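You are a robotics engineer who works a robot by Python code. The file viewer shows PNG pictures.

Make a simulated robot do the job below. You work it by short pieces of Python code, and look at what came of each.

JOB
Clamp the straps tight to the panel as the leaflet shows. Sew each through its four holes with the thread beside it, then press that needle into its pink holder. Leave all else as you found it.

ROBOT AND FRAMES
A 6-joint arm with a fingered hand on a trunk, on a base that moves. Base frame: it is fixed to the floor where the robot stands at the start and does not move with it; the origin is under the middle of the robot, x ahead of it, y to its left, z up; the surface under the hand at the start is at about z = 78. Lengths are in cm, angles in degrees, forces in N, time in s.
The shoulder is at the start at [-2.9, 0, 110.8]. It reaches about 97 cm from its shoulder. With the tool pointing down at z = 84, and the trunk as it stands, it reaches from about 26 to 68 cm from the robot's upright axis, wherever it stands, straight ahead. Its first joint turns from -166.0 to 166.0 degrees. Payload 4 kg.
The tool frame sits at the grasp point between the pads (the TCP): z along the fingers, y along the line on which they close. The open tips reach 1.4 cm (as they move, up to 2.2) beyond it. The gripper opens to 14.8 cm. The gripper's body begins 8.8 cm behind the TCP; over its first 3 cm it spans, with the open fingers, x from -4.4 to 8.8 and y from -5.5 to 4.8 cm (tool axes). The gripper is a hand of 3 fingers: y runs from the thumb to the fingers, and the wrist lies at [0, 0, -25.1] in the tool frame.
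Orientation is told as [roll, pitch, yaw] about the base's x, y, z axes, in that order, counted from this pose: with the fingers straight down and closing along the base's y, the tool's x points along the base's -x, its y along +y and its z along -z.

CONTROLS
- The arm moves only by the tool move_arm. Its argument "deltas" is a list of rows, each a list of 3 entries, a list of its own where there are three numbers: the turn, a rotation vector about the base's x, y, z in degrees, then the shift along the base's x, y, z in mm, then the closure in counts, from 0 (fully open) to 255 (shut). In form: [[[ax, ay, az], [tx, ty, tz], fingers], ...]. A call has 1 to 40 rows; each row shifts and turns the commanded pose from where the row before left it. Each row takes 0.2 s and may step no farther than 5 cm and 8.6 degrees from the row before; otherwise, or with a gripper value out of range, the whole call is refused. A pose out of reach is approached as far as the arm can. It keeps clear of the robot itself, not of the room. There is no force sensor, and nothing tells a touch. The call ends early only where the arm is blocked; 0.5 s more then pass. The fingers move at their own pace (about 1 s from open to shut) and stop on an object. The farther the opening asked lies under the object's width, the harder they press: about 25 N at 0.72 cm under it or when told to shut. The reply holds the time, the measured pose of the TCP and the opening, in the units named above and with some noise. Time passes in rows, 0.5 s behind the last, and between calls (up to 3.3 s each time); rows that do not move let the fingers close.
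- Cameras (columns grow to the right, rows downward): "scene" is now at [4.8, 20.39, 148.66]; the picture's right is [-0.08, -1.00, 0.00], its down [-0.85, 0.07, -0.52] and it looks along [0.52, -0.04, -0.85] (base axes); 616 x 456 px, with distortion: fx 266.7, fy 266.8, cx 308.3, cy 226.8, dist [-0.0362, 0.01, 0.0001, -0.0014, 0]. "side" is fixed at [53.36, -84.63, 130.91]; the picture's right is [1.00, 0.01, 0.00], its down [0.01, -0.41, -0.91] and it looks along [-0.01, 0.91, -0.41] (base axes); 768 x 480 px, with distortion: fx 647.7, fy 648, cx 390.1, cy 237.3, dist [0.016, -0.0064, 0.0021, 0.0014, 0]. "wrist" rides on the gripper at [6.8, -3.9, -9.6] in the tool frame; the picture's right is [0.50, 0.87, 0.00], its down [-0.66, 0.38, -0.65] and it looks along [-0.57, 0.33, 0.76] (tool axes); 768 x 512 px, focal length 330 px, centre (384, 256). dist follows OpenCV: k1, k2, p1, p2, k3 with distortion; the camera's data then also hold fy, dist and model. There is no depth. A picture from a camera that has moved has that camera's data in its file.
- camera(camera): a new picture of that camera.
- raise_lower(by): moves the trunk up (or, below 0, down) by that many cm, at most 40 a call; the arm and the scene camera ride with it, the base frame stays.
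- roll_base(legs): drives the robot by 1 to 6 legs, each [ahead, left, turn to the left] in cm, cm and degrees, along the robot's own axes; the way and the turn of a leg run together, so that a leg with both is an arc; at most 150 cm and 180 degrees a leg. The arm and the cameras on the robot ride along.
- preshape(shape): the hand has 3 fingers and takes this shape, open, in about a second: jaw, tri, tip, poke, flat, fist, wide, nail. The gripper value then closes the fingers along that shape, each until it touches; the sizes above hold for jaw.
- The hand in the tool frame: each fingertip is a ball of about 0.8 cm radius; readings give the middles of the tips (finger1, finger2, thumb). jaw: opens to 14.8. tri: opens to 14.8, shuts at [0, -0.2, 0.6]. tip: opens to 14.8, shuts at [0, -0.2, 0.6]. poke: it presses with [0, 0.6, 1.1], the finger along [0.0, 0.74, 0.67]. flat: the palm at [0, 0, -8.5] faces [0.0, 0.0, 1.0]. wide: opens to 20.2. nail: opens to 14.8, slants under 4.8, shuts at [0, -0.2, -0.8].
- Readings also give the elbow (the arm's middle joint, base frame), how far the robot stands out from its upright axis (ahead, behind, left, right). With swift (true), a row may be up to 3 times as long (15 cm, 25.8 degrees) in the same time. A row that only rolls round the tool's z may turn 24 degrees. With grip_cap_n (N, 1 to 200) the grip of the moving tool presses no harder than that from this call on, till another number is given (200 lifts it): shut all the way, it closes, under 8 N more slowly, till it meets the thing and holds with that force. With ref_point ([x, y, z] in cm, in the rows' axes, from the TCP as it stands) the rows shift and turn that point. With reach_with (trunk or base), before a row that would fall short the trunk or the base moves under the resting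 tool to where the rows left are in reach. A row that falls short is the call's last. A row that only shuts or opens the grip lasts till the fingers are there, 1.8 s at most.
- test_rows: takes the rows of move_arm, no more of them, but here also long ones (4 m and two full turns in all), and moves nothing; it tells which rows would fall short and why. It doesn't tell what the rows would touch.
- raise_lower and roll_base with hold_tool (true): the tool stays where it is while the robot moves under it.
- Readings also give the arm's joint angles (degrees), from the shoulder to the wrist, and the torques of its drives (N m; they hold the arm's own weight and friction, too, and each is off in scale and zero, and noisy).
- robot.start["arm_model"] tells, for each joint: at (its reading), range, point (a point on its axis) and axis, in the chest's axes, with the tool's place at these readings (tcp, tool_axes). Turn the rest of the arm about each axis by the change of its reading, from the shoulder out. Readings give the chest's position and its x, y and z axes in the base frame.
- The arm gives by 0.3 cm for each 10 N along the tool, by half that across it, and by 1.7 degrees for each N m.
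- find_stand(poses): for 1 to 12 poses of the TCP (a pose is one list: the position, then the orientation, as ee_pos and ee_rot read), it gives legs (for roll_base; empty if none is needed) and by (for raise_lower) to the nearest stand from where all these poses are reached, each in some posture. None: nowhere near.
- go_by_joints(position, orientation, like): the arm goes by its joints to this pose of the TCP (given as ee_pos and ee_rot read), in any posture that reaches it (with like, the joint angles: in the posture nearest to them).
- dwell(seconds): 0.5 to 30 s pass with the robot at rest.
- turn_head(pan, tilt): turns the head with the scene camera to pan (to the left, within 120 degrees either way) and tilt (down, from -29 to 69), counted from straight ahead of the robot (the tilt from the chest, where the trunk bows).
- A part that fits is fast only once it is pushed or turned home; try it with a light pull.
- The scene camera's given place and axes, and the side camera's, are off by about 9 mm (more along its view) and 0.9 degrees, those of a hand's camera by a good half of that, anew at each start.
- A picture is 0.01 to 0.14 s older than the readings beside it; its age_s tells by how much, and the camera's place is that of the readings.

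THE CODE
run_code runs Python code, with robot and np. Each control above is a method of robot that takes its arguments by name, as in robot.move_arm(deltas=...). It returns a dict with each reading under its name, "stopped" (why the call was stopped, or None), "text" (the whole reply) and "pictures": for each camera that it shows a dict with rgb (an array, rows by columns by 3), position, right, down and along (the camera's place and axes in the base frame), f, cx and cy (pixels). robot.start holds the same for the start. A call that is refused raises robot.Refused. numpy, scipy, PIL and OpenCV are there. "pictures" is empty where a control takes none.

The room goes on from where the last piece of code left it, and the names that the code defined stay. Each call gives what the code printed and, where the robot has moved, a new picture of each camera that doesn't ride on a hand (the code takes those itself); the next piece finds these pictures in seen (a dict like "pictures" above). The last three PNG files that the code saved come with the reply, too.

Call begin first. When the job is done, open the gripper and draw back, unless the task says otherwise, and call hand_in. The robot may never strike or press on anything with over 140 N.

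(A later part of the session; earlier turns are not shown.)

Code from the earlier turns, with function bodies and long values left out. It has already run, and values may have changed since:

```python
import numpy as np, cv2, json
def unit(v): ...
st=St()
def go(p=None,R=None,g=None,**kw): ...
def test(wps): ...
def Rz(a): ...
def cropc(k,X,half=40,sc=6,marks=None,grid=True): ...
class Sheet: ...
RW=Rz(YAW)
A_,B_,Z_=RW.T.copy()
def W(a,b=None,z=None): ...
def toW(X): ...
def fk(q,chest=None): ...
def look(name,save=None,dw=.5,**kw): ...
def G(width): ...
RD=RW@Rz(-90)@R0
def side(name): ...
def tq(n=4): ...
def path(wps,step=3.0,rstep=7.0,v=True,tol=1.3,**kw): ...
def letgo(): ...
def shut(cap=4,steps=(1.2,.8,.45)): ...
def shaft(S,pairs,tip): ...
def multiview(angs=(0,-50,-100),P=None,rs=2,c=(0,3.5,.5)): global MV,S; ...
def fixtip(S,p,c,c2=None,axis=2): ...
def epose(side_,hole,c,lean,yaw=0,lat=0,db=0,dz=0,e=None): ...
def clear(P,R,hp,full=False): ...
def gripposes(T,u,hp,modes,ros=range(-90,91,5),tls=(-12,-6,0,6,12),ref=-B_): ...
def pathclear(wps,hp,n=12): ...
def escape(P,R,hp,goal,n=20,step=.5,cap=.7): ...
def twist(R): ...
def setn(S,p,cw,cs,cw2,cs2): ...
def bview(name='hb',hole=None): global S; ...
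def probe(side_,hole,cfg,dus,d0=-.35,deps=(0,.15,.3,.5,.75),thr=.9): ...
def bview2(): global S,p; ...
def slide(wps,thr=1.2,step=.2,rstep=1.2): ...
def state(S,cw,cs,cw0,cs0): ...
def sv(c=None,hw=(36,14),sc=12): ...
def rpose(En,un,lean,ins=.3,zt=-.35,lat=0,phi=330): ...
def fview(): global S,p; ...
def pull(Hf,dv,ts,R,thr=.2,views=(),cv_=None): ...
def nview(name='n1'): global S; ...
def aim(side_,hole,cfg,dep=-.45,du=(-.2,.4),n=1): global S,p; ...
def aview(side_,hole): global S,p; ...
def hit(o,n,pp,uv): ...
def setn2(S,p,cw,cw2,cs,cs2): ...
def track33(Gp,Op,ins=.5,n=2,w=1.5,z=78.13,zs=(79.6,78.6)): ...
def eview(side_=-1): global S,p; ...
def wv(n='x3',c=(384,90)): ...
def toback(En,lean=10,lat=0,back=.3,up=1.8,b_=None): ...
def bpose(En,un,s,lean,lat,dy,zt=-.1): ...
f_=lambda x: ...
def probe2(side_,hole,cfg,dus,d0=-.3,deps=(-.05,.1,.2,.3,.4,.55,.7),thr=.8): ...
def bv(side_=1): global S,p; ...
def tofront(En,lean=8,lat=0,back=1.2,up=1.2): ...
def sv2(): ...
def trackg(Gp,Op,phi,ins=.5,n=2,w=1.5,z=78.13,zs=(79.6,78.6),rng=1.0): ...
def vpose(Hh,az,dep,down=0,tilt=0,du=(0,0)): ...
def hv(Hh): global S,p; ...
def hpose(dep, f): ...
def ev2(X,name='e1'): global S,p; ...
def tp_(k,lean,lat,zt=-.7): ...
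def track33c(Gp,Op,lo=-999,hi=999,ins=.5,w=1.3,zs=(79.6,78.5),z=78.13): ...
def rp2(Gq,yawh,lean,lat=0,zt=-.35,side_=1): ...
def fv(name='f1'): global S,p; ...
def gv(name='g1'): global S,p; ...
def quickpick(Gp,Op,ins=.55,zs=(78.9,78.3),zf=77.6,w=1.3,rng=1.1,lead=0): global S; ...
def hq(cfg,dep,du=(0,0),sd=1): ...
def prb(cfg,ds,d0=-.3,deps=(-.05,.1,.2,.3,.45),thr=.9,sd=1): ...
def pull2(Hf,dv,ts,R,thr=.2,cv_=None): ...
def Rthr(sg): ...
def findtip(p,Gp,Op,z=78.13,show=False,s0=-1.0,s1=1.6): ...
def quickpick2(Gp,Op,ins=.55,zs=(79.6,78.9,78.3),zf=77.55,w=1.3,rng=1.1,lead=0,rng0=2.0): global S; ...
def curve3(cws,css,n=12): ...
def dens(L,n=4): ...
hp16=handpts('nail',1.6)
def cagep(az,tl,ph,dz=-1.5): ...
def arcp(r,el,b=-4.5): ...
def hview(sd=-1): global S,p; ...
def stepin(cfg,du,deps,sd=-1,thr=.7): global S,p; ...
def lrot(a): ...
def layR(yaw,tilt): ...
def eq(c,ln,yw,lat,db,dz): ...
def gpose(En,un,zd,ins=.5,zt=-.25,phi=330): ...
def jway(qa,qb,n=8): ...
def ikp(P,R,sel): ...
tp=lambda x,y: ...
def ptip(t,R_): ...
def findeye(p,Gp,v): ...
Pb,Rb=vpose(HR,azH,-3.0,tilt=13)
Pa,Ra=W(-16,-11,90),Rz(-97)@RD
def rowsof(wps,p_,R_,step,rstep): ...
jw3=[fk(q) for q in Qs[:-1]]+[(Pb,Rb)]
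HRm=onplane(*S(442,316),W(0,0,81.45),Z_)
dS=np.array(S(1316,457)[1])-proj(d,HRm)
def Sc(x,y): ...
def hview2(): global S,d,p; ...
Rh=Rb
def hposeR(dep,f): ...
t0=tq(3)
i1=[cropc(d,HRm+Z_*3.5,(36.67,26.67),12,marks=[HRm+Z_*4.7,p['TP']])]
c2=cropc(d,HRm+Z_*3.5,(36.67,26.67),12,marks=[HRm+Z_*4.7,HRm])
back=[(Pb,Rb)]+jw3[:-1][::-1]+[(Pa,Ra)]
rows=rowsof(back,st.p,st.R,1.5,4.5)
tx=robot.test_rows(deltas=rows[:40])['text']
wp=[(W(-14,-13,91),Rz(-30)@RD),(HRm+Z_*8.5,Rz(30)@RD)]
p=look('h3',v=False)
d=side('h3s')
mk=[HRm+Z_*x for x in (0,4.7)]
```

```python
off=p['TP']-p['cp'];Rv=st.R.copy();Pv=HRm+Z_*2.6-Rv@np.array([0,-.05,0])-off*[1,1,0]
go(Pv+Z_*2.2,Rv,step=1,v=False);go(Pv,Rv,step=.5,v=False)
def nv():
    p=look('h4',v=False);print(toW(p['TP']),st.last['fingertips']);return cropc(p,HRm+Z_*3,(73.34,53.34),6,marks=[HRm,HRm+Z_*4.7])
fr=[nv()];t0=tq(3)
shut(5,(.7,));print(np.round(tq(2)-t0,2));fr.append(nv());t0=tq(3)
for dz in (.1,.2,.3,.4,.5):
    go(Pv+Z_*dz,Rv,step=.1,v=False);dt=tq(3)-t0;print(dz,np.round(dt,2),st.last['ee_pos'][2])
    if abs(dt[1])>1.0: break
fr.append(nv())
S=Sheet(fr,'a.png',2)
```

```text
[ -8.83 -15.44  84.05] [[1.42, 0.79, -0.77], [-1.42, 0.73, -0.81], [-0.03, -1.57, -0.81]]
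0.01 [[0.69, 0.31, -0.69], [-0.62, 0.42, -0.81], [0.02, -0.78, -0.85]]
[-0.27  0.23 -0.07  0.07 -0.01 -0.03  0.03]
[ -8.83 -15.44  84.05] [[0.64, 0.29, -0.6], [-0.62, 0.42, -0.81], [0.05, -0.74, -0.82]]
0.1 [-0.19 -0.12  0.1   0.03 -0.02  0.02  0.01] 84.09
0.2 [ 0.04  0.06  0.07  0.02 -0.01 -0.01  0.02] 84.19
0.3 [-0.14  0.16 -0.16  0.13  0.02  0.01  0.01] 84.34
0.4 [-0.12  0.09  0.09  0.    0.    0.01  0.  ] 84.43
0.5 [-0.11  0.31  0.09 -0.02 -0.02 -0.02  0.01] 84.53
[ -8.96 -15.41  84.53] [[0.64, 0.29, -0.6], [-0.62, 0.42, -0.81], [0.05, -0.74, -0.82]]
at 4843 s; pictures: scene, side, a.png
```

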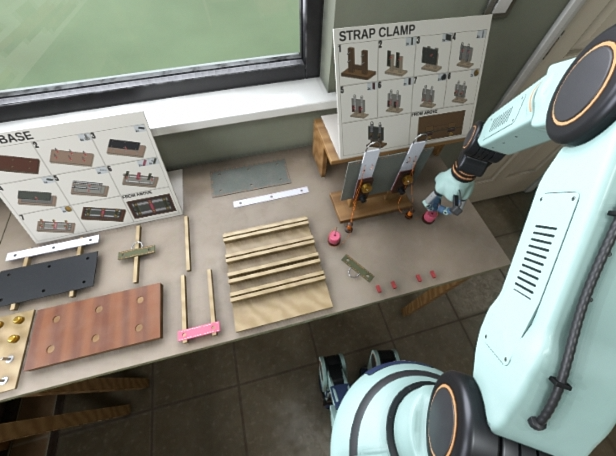

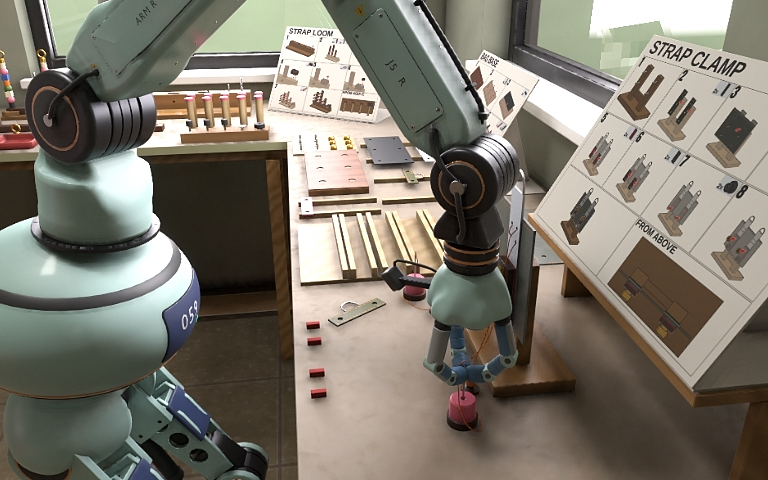

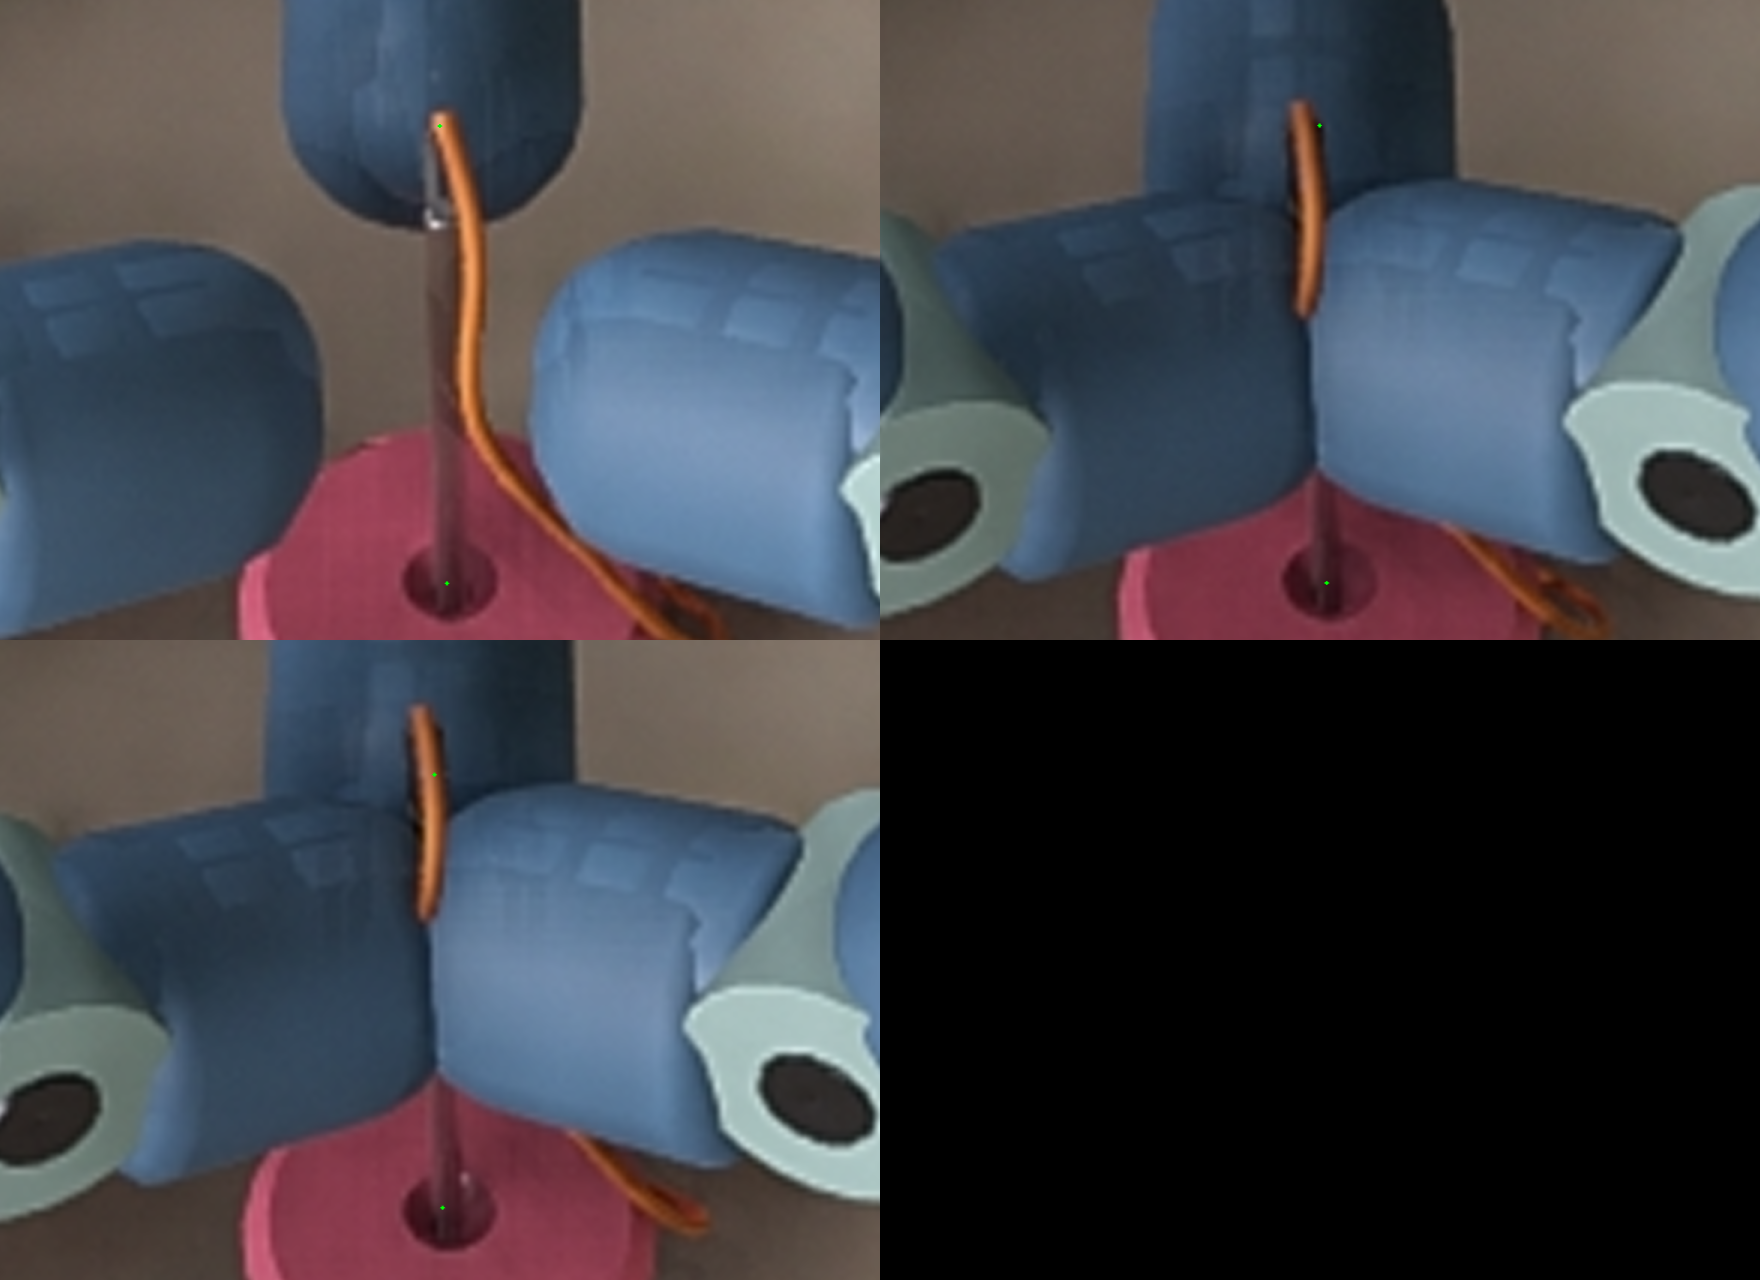

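```python
rt=-np.array(p['right']);rt=unit(rt*[1,1,0]);Pv=Pv+rt*.06
go(Pv+Z_*.4,Rv,v=False);go(g=255,v=False,grip_cap_n=25);t0=tq(3);print(st.last['fingertips'])
fr=[nv()]
for dz in np.arange(.2,-1.01,-.1):
    go(Pv+Z_*dz,Rv,step=.1,v=False);dt=tq(2)-t0;print(round(dz,2),np.round(dt,2),st.last['ee_pos'][2],'F %.1f'%(dt[1]/.55))
    if abs(dt[1])>.55*16: break
fr.append(nv())
S=Sheet(fr,'a.png',2)
```

```text
[[0.48, 0.34, -0.83], [-0.45, 0.49, -0.84], [-0.04, -0.5, -0.89]]
[ -8.95 -15.46  84.47] [[0.48, 0.34, -0.83], [-0.45, 0.49, -0.84], [-0.04, -0.5, -0.89]]
0.2 [ 0.15 -0.05 -0.12  0.11 -0.01  0.04 -0.01] 84.16 F -0.1
0.1 [ 0.04 -0.05  0.07  0.18  0.02  0.03 -0.02] 84.2 F -0.1
0.0 [-0.45 -0.6   0.01 -0.49  0.13 -0.11 -0.01] 84.06 F -1.1
-0.1 [-0.58 -0.53  0.03 -0.69  0.09 -0.11 -0.02] 84.06 F -1.0
-0.2 [-1.06  0.09  0.12 -0.99  0.2  -0.52 -0.02] 83.79 F 0.2
-0.3 [-1.85  1.4  -0.12 -0.12  0.44 -0.48 -0.01] 83.78 F 2.6
-0.4 [-1.01  2.39  0.14  1.08  0.13 -0.34 -0.02] 83.77 F 4.4
-0.5 [-2.09  3.43 -0.13  1.26  0.38 -0.55  0.01] 83.76 F 6.2
-0.6 [-2.28  4.33  0.04  2.83  0.4  -0.31  0.  ] 83.75 F 7.9
-0.7 [-2.18  4.63  0.12  2.75  0.34 -0.29 -0.01] 83.75 F 8.4
-0.8 [-1.12  6.32 -0.1   3.78  0.14 -0.5   0.01] 83.9 F 11.5
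-0.9 [-0.85  7.15  0.05  4.63  0.06 -0.58  0.02] 83.89 F 13.0
-1.0 [-0.96  7.31  0.16  4.3   0.06 -0.59  0.  ] 83.89 F 13.3
[ -8.93 -15.52  83.61] [[0.65, 0.46, -0.91], [-0.61, 0.41, -0.91], [-0.02, -0.55, -0.88]]
at 4865 s; pictures: scene, side, a.png
```

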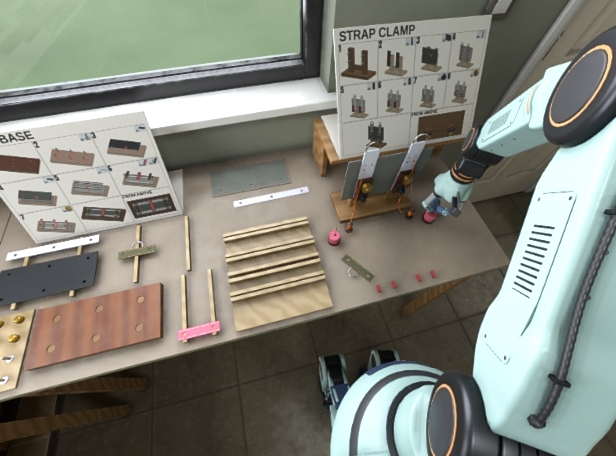

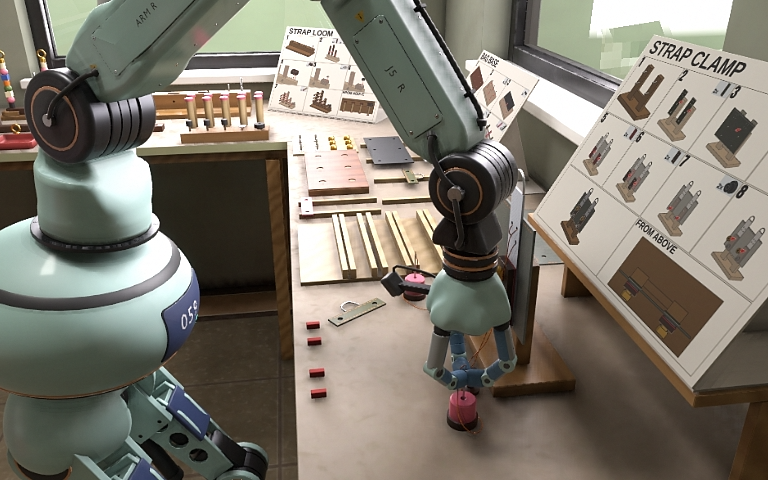

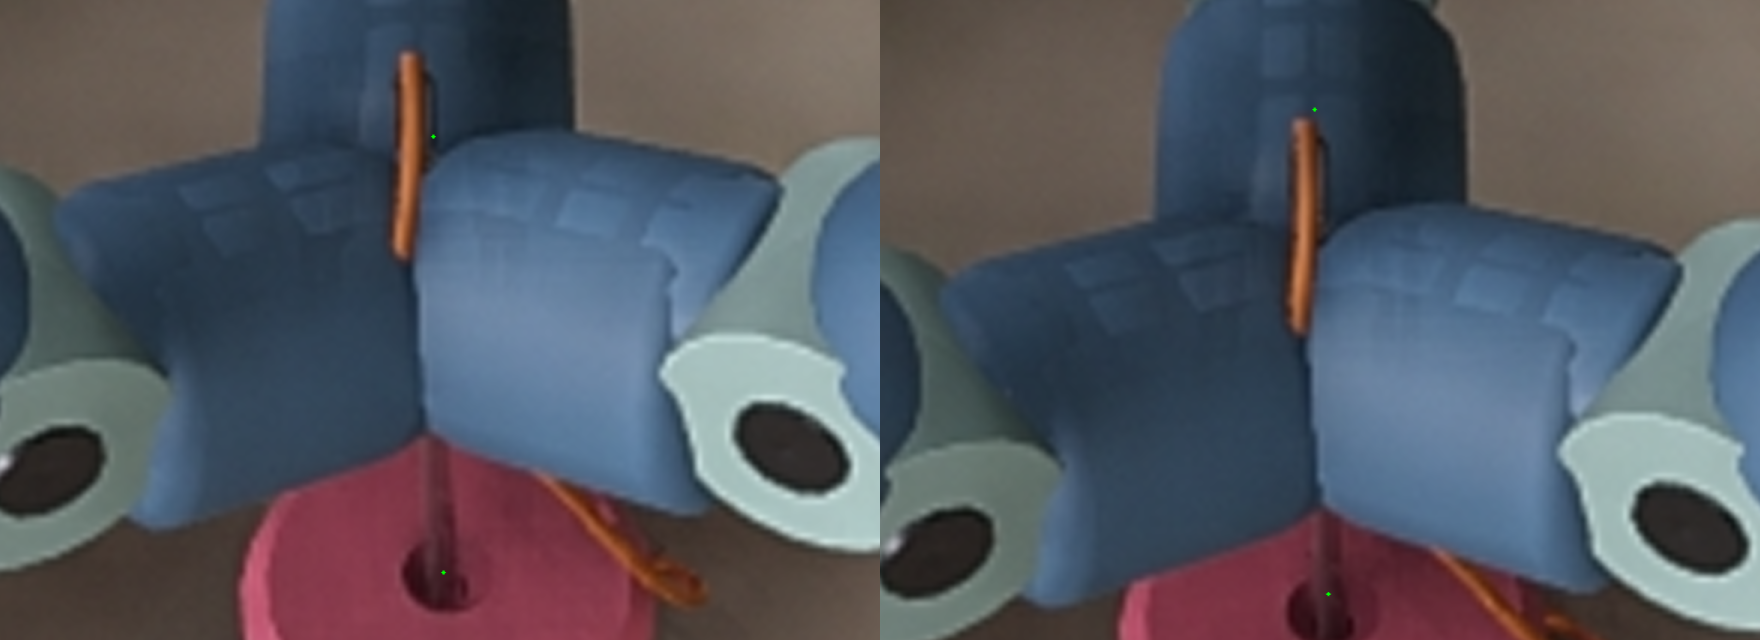

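```python
for dz in (-.6,-.4,-.3,-.2,-.1,0,.1,.2,.3):
    go(Pv+Z_*dz,Rv,step=.1,v=False);dt=tq(2)-t0;print(round(dz,2),np.round(dt,2),st.last['ee_pos'][2],'F %.1f'%(dt[1]/.55))
    if dt[1]<-.55*2.5: break
fr.append(nv())
S=Sheet(fr,'a.png',2)
```

```text
-0.6 [-0.55  4.54  0.08  2.72  0.05 -0.46 -0.03] 83.9 F 8.3
-0.4 [-0.9   2.52  0.1   0.15  0.14 -0.7   0.02] 83.92 F 4.6
-0.3 [-0.91  0.58  0.09 -1.    0.16 -0.61 -0.03] 83.93 F 1.1
-0.2 [-0.89 -0.33 -0.02 -1.66  0.16 -0.59  0.01] 83.95 F -0.6
-0.1 [-0.06 -0.07  0.06 -0.45  0.02 -0.17 -0.01] 84.0 F -0.1
0 [-0.12  0.06 -0.05 -0.28  0.03 -0.09 -0.02] 84.12 F 0.1
0.1 [ 0.06 -0.12 -0.09 -0.21  0.03 -0.09 -0.01] 84.12 F -0.2
0.2 [ 0.05 -0.13  0.08 -0.29  0.02 -0.04 -0.02] 84.21 F -0.2
0.3 [-0.01  0.02 -0.01 -0.24  0.01 -0.01 -0.01] 84.38 F 0.0
[ -8.88 -15.47  84.35] [[0.57, 0.39, -0.77], [-0.53, 0.45, -0.74], [-0.02, -0.55, -0.88]]
at 4879 s; pictures: scene, side, a.png
```

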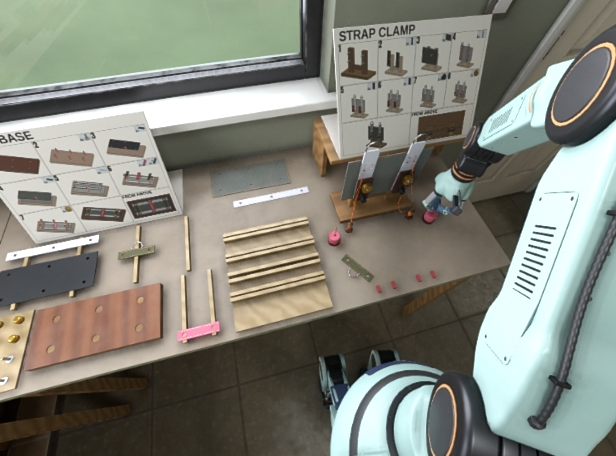

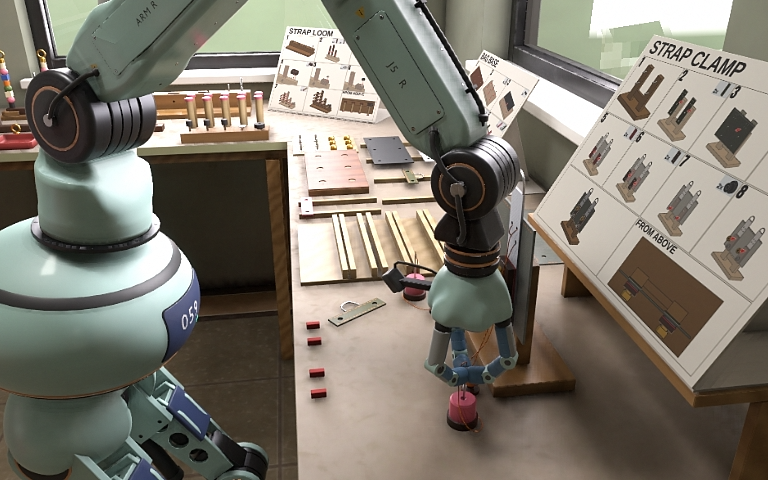

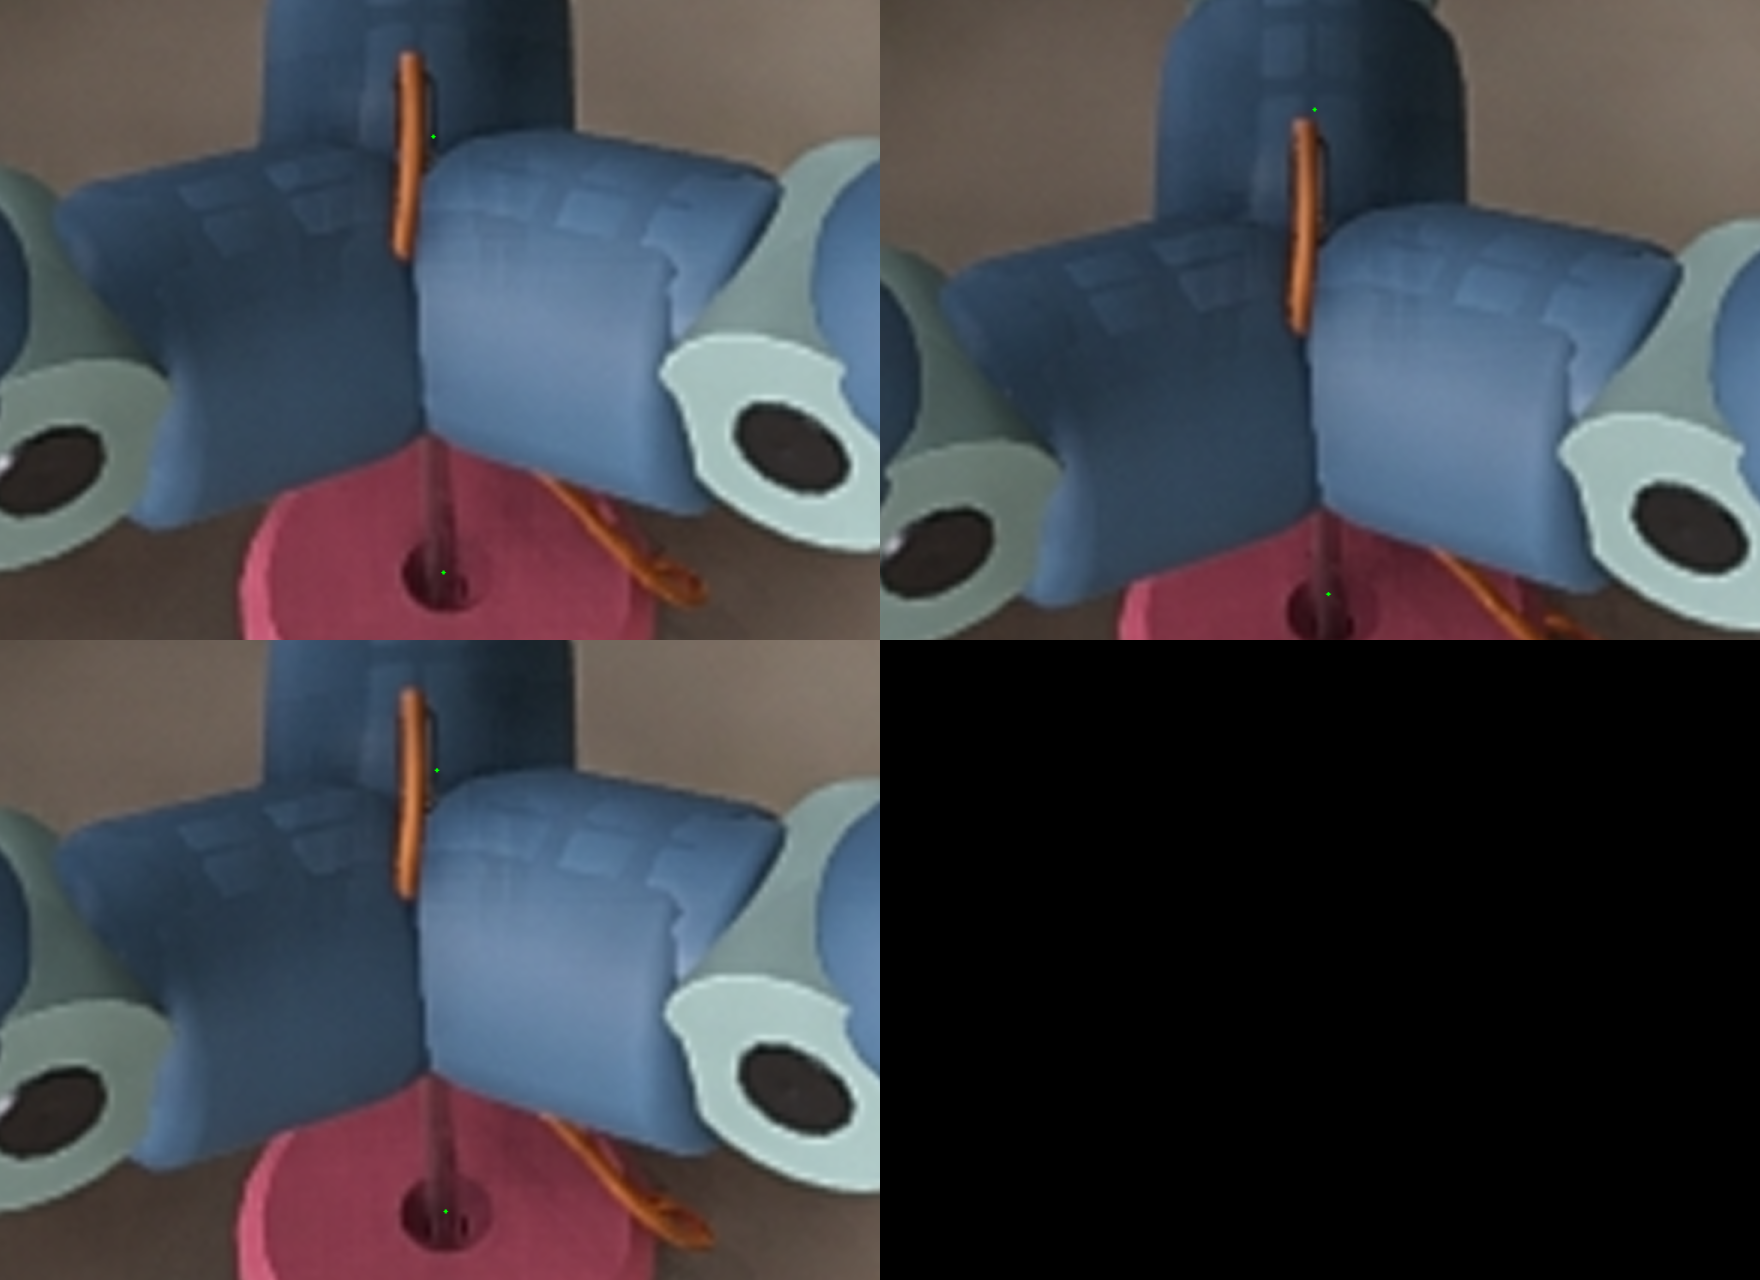

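```python
def force(dt):
    q=np.array(st.last['joint angles'],float);J=[]
    idx=[0,1,3,4,5]
    for i in idx:
        q2=q.copy();q2[i]+=.1;J.append((fk(q2)[0]-fk(q)[0])/100/np.radians(.1))
    w=np.array([1/.25,1/.2,1/.15,1/.03,1/.03]);F=np.linalg.lstsq(np.array(J)*w[:,None],-np.array(dt)[idx]*w,rcond=None)[0]
    return F@RW
for dt in ([-0.89,-0.33,-0.02,-1.66,0.16,-0.59,0.01],[-0.96,7.31,0.16,4.3,0.06,-0.59,0.],[-2.28,4.33,0.04,2.83,0.4,-0.31,0.],[-0.45,-0.6,0.01,-0.49,0.13,-0.11,-0.01]): print(force(dt))
```

```text
[-2.67  0.56  0.14]
[-1.88  0.85 16.98]
[-2.5  -1.6  10.54]
[-0.89 -0.41 -0.85]
at 4879 s; pictures: none, as the robot has not moved
```

```python
Pv=Pv-A_*.08+B_*.01
go(Pv+Z_*.3,Rv,v=False,grip_cap_n=14);t0=tq(4)
def F_(n=2):
    f=force(tq(n)-t0);return f
for dz in (.15,.05,-.05,-.15,-.25,-.35,-.45,-.55):
    go(Pv+Z_*dz,Rv,step=.1,v=False);print(round(dz,2),np.round(F_(),1),st.last['ee_pos'][2])
```

```text
0.15 [-0.1 -0.1  0.4] 84.13
0.05 [ 0.1 -0.  -0.1] 84.11
-0.05 [-0.1 -0.   0.3] 84.1
-0.15 [-0.  -0.5  1.2] 83.92
-0.25 [-0.2 -1.1  4.7] 83.9
-0.35 [-0.2 -0.5  6.9] 83.88
-0.45 [-0.5 -0.3  9.5] 83.87
-0.55 [-0.7 -0.1 11. ] 83.86
at 4893 s; pictures: scene, side
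```

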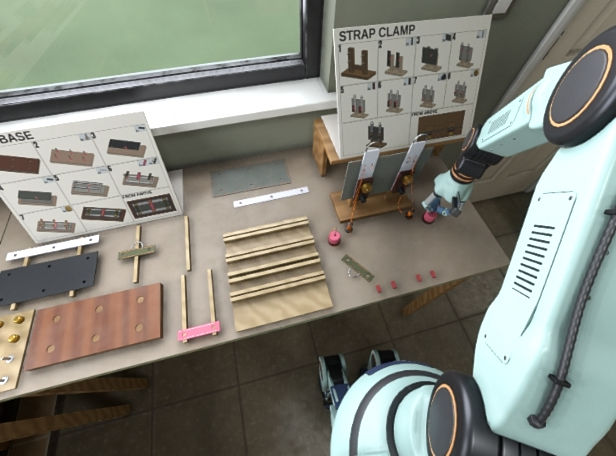

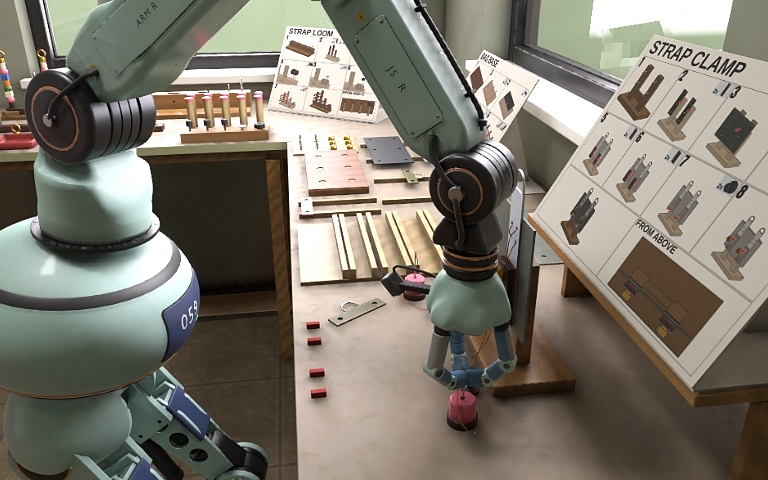

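```python
for dz in (-.35,-.25,-.2,-.16,-.13,-.1,-.08,-.06,-.04,-.02,0):
    go(Pv+Z_*dz,Rv,step=.1,v=False);f=F_(4);print(round(dz,2),np.round(f,1),st.last['ee_pos'][2])
    if f[2]<-1.0: break
```

```text
-0.35 [-0.3 -0.1  7.6] 83.88
-0.25 [ 1.  -0.8  5.1] 83.89
-0.2 [ 0.7 -0.7  2.8] 83.9
-0.16 [ 0.2 -0.3  0.5] 83.91
-0.13 [ 0.2 -0.2  0.7] 83.91
-0.1 [ 1.5 -2.4  0.5] 83.91
-0.08 [ 0.5 -1.   0.3] 83.91
-0.06 [0.1 0.  0.2] 83.95
-0.04 [-0.   0.1  0.2] 83.95
-0.02 [0.  0.  0.2] 83.95
0 [-0.  -0.1  0.3] 84.06
at 4919 s; pictures: scene, side
```

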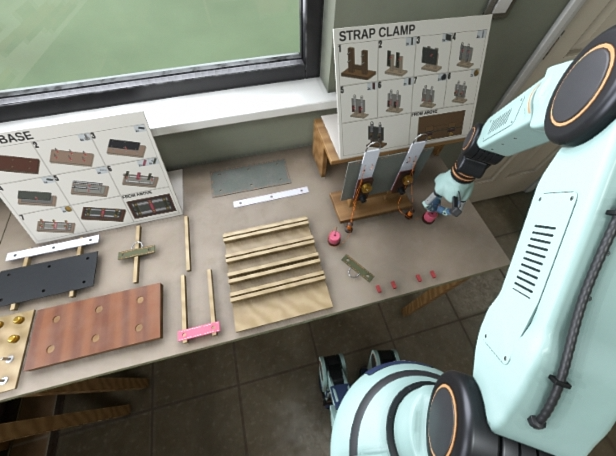

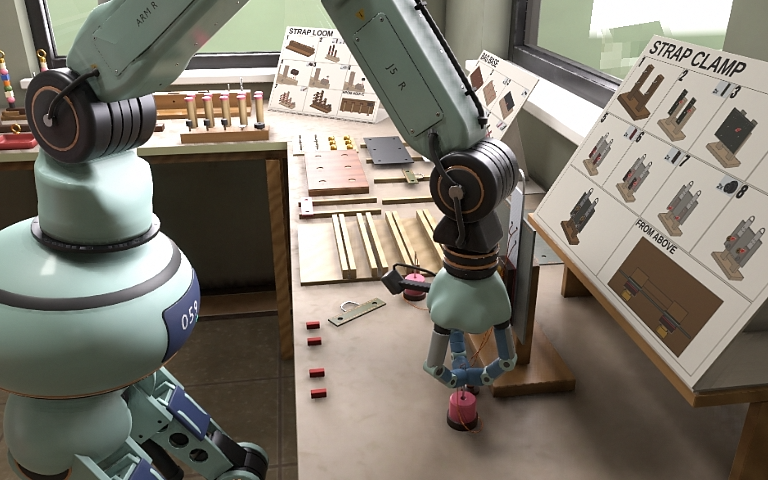

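```python
go(Pv+Z_*.5,Rv,step=.2,v=False);go(Pv+Z_*.2,Rv,step=.2,v=False);t0=tq(3)
for dz in (.05,0,-.04,-.08,-.12,-.16,-.25,-.4,-.55,-.65):
    go(Pv+Z_*dz,Rv,step=.1,v=False);print(round(dz,2),np.round(F_(),1),st.last['ee_pos'][2])
fr=[nv()]
go(Pv-Z_*.3,Rv,step=.1,v=False);print('ease',np.round(F_(),1))
for c_ in (5,2,1):
    go(g=255,v=False,grip_cap_n=c_);print('cap',c_,np.round(F_(),1),st.last['fingertips'])
fr.append(nv())
for dz in (-.15,0,.15,.3):
    go(Pv+Z_*dz,Rv,step=.1,v=False);print(round(dz,2),np.round(F_(),1),st.last['ee_pos'][2])
fr.append(nv())
S=Sheet(fr,'a.png',2)
```

```text
0.05 [ 0.1 -0.1  0.1] 84.17
0 [ 0.1 -0.   0.4] 84.17
-0.04 [ 0.1 -0.   0.2] 83.92
-0.08 [-0.1  0.1  0.2] 83.93
-0.12 [-0.   0.1  0.3] 83.93
-0.16 [ 0.3 -0.4  0.4] 83.85
-0.25 [ 0.1 -0.3  2.5] 83.84
-0.4 [-0.2  0.1  6.8] 83.81
-0.55 [-0.2  0.1  7. ] 83.81
-0.65 [-0.4  0.3  9.2] 83.8
[ -8.95 -15.48  83.7 ] [[0.61, 0.25, -0.79], [-0.61, 0.35, -0.9], [-0.02, -0.55, -0.88]]
ease [ 0.1 -0.   2.9]
cap 5 [-0.1 -0.3  2.9] [[0.62, 0.4, -0.73], [-0.64, 0.4, -0.82], [-0.02, -0.55, -0.88]]
cap 2 [-0.5 -0.3  3.4] [[0.62, 0.4, -0.73], [-0.64, 0.4, -0.82], [-0.02, -0.54, -0.81]]
cap 1 [-0.1 -0.1  3.8] [[0.65, 0.44, -0.73], [-0.64, 0.4, -0.82], [0.06, -0.71, -0.82]]
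[ -8.97 -15.48  83.83] [[0.65, 0.44, -0.73], [-0.64, 0.4, -0.82], [0.06, -0.71, -0.82]]
-0.15 [ 0.1 -0.   3.1] 83.85
0 [ 0.1 -0.2  0.8] 83.95
0.15 [-0.1 -0.   0.1] 84.24
0.3 [0.  0.1 0.4] 84.4
[ -8.9  -15.53  84.38] [[0.67, 0.43, -0.72], [-0.72, 0.39, -0.73], [0.06, -0.71, -0.82]]
at 4951 s; pictures: scene, side, a.png
```

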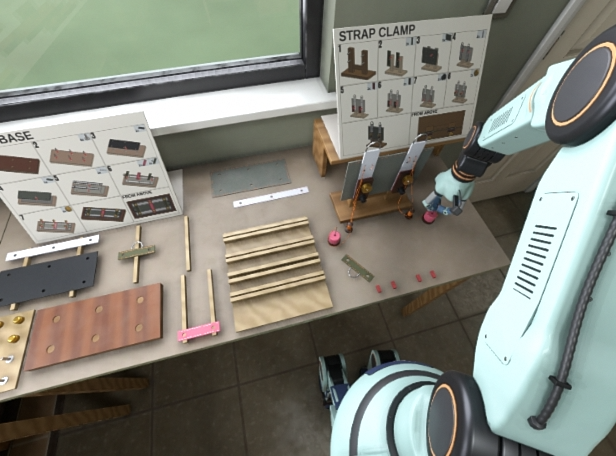

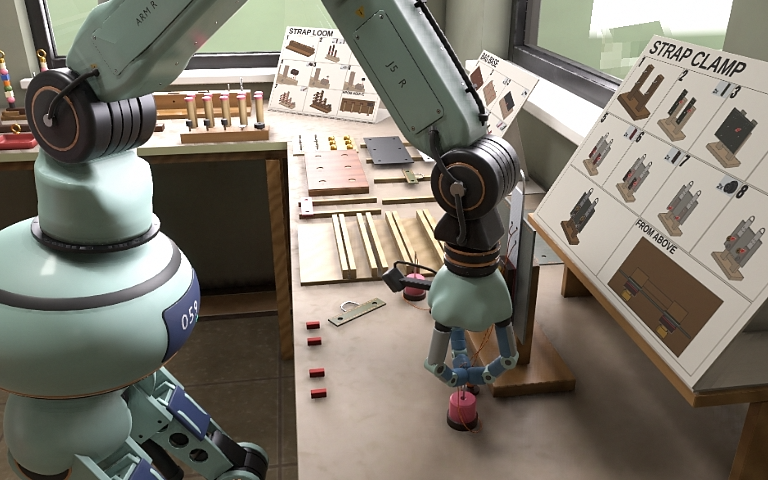

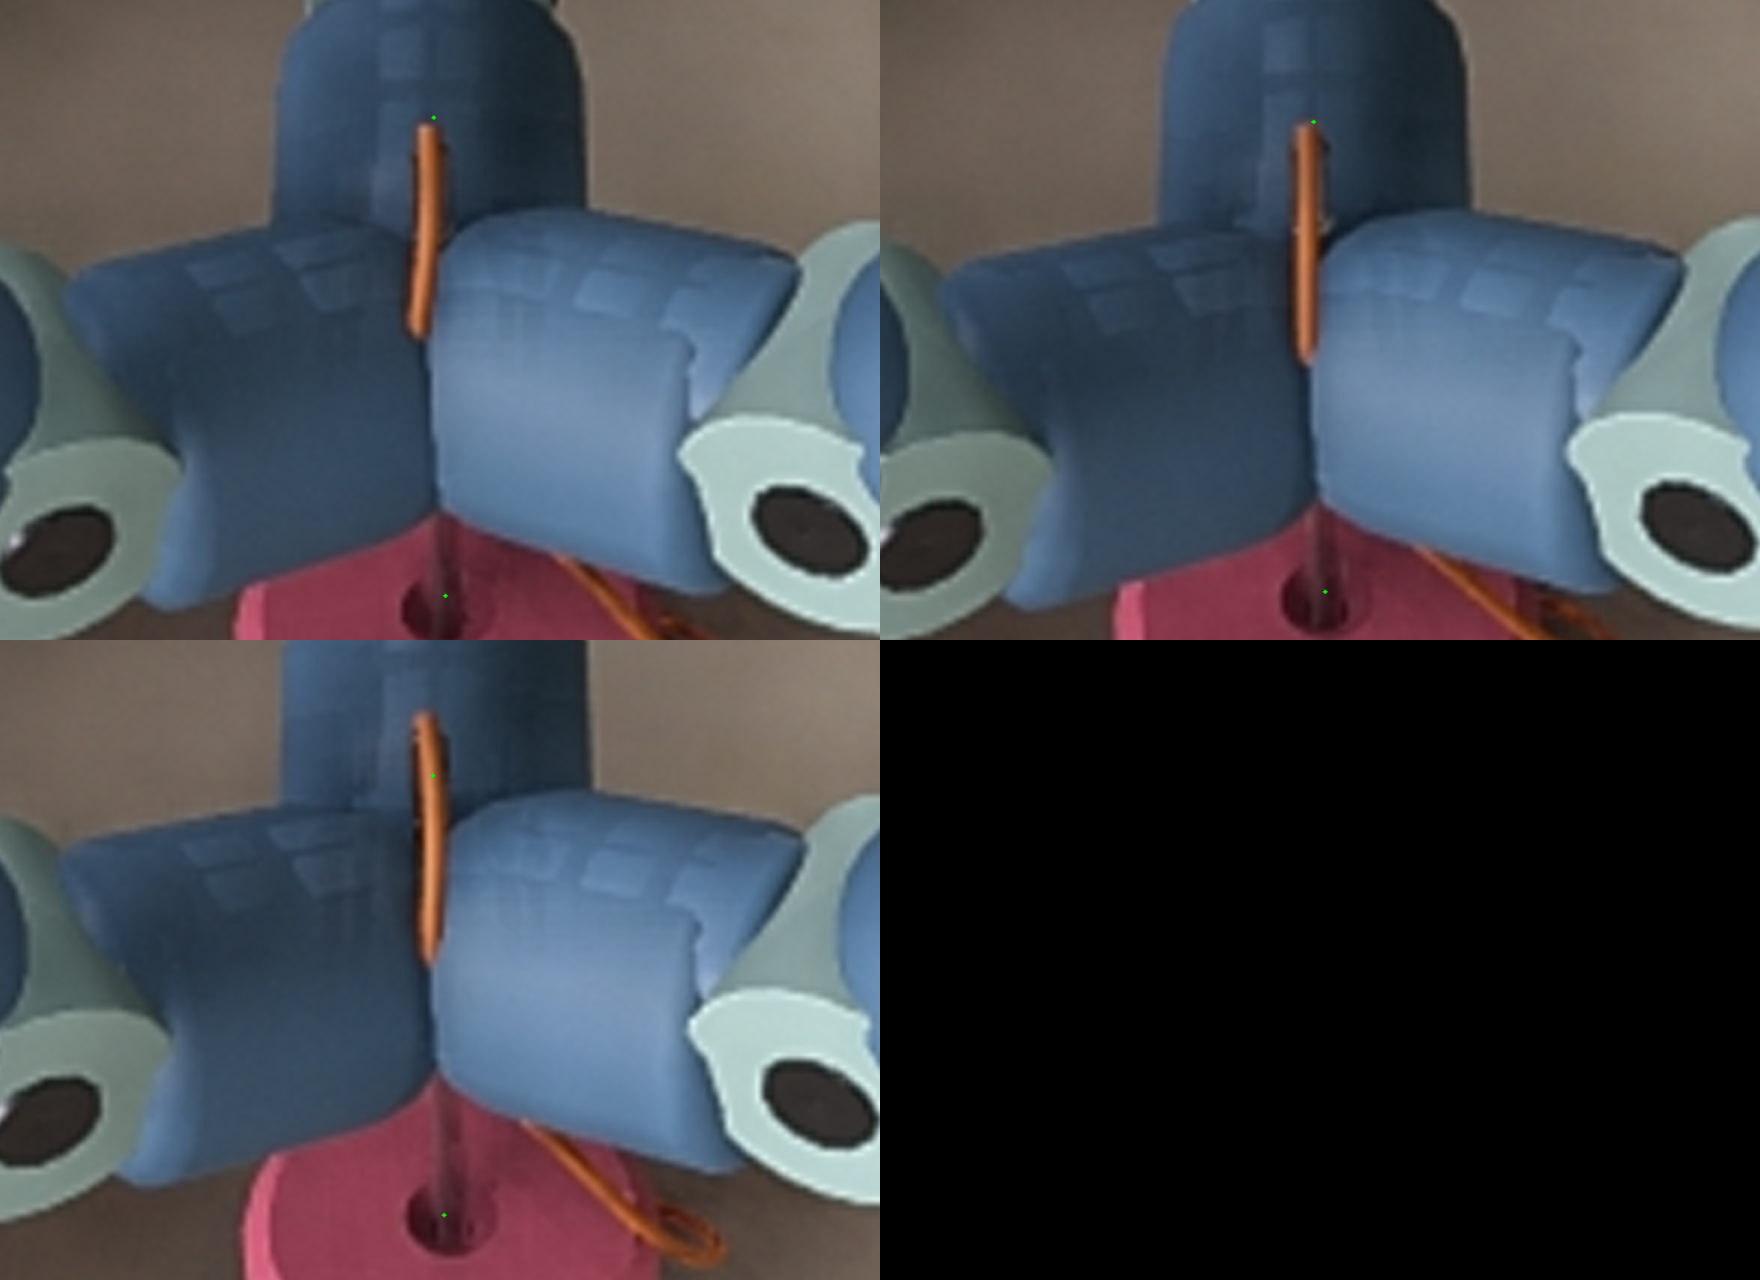

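```python
go(g=255,v=False,grip_cap_n=45);t0=tq(3);print(st.last['fingertips'])
fr=[nv()]
for dz in [.1,0]+list(np.arange(-.1,-1.81,-.1)):
    go(Pv+Z_*dz,Rv,step=.1,v=False);f=F_(1);print(round(dz,2),np.round(f,1),st.last['ee_pos'][2],np.round(np.mean(st.last['fingertips'],0),2))
    if f[2]>30 or np.hypot(*f[:2])>6: break
fr.append(nv())
S=Sheet(fr,'a.png',2)
```

```text
[[0.57, 0.42, -0.81], [-0.51, 0.35, -0.86], [-0.05, -0.49, -0.92]]
[ -8.9  -15.53  84.38] [[0.57, 0.42, -0.81], [-0.51, 0.35, -0.86], [-0.05, -0.49, -0.92]]
0.1 [-0.3 -0.6  0. ] 84.25 [ 0.    0.09 -0.86]
0 [ 0.5 -0.6  0.5] 84.09 [ 0.    0.09 -0.86]
-0.1 [ 0.2 -1.7  0.8] 83.87 [ 0.    0.09 -0.86]
-0.2 [ 0.3 -1.   2.7] 83.87 [ 0.    0.09 -0.86]
-0.3 [ 0.1 -0.6  4.9] 83.86 [ 0.    0.09 -0.86]
-0.4 [ 0.2 -0.4  6.9] 83.85 [ 0.    0.09 -0.86]
-0.5 [-0.1 -0.1  9.1] 83.84 [ 0.    0.09 -0.86]
-0.6 [-0.  -0.   9.2] 83.84 [ 0.    0.09 -0.86]
-0.7 [ 1.2 -0.5 11.1] 83.83 [-0.    0.14 -0.84]
-0.8 [ 1.3 -0.5 13.5] 83.9 [-0.    0.14 -0.84]
-0.9 [ 1.  -2.1 15.6] 83.89 [-0.    0.14 -0.84]
-1.0 [-0.7 -0.2 18. ] 83.87 [-0.02  0.1  -0.88]
-1.1 [-1.1 -1.1 19.5] 83.86 [-0.01  0.09 -0.88]
-1.2 [-1.2  0.1 22.9] 83.83 [ 0.    0.09 -0.91]
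-1.3 [-1.   0.2 22. ] 83.83 [ 0.    0.09 -0.91]
-1.4 [-1.4  0.7 24. ] 83.81 [ 0.    0.09 -0.91]
-1.5 [-0.3 -1.3 26.6] 83.79 [ 0.    0.09 -0.92]
t4970 pos [ 61.23 -21.39  83.8 ] rot [  0.5  -0.4 -50.4] err [-0.12 -0.16  1.35] [ 0.01 -0.64  0.05] w 0.01 q [24.0, 37.4, 0.0, 98.9, 6.3, 35.6, -68.7] 
t: 4969.7
ee_pos: [61.23, -21.39, 83.8]
ee_rot: [0.5, -0.4, -50.4]
grip_width: 0.01
shape: nail
fingertips: [[0.61, 0.41, -0.92], [-0.59, 0.38, -0.9], [-0.01, -0.52, -0.95]]
joint angles: [24.0, 37.4, 0.0, 98.9, 6.3, 35.6, -68.7]
joint torques: [0.31, -3.09, 0.35, 2.5, -0.18, -0.19, -0.15]
elbow: [40.7, -10.9, 134.44]
joints allow a turn about the tool's z of: [240.0, -100.0]
trunk travel left (down, up): [-25.9, 5.8]
robot x, y, heading: [16.06, -0.3, -0.0]
stands out: [51.4, 28.9, 34.1, 26.8]
chest position: [9.87, 0.06, 111.18]
chest axes: [[0.9893, -0.0031, -0.1457], [0.003, 1.0, -0.0006], [0.1457, 0.0002, 0.9893]]
head pan, tilt: [-4.6, 58.6]
Traceback (most recent call last):
  File "code661", line 4, in <module>
    go(Pv+Z_*dz,Rv,step=.1,v=False);f=F_(1);print(round(dz,2),np.round(f,1),st.last['ee_pos'][2],np.round(np.mean(st.last['fingertips'],0),2))
    ~~^^^^^^^^^^^^^^^^^^^^^^^^^^^^^
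  File "code3", line 32, in go
    def go(p=None,R=None,g=None,**kw): return path([(p,R,g)],**kw)
                                              ~~~~^^^^^^^^^^^^^^^^
  File "code90", line 16, in path
    rep(r); print(r['text']); sync(); raise RuntimeError('stopped/short '+str(r['stopped']))
                                      ^^^^^^^^^^^^^^^^^^^^^^^^^^^^^^^^^^^^^^^^^^^^^^^^^^^^^^
RuntimeError: stopped/short None
at 4970 s; pictures: scene, side
```

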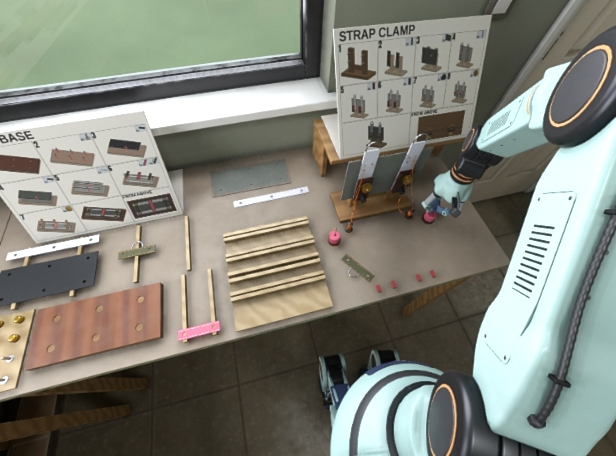

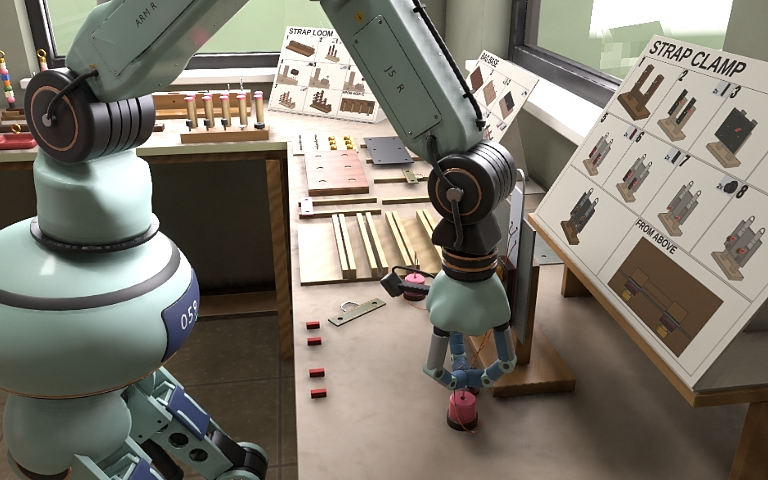

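```python
st.p=Pv-Z_*1.6;st.R=Rv.copy()
for dz in (-1.2,-.8,-.5,-.3,-.2,-.15,-.1,-.05,0,.05,.1,.15,.2):
    go(Pv+Z_*dz,Rv,step=.1,v=False,tol=2);f=F_(2);print(round(dz,2),np.round(f,1),st.last['ee_pos'][2])
    if f[2]<-1.2: break
fr.append(nv());S=Sheet(fr,'a.png',2)
```

```text
-1.2 [-1.3 -1.2 22.5] 83.8
-0.8 [-0.3  0.1 13.9] 83.84
-0.5 [-0.3 -0.8  7. ] 83.92
-0.3 [-0.3 -2.6  3. ] 83.94
-0.2 [-0.1 -2.7  1. ] 83.96
-0.15 [ 0.1 -0.9  0.4] 83.97
-0.1 [-0.1 -1.   0.3] 83.97
-0.05 [0.2 0.1 0. ] 84.0
0 [0.3 0.  0.2] 84.0
0.05 [ 0.1 -0.   0.3] 84.15
0.1 [ 1.1 -0.2  0.1] 84.16
0.15 [ 1.1 -0.2  0.3] 84.16
0.2 [ 1.1 -0.2  0.1] 84.16
[ -9.07 -15.49  84.18] [[0.53, 0.38, -0.79], [-0.55, 0.36, -0.81], [0.01, -0.54, -0.86]]
at 4990 s; pictures: scene, side, a.png
```

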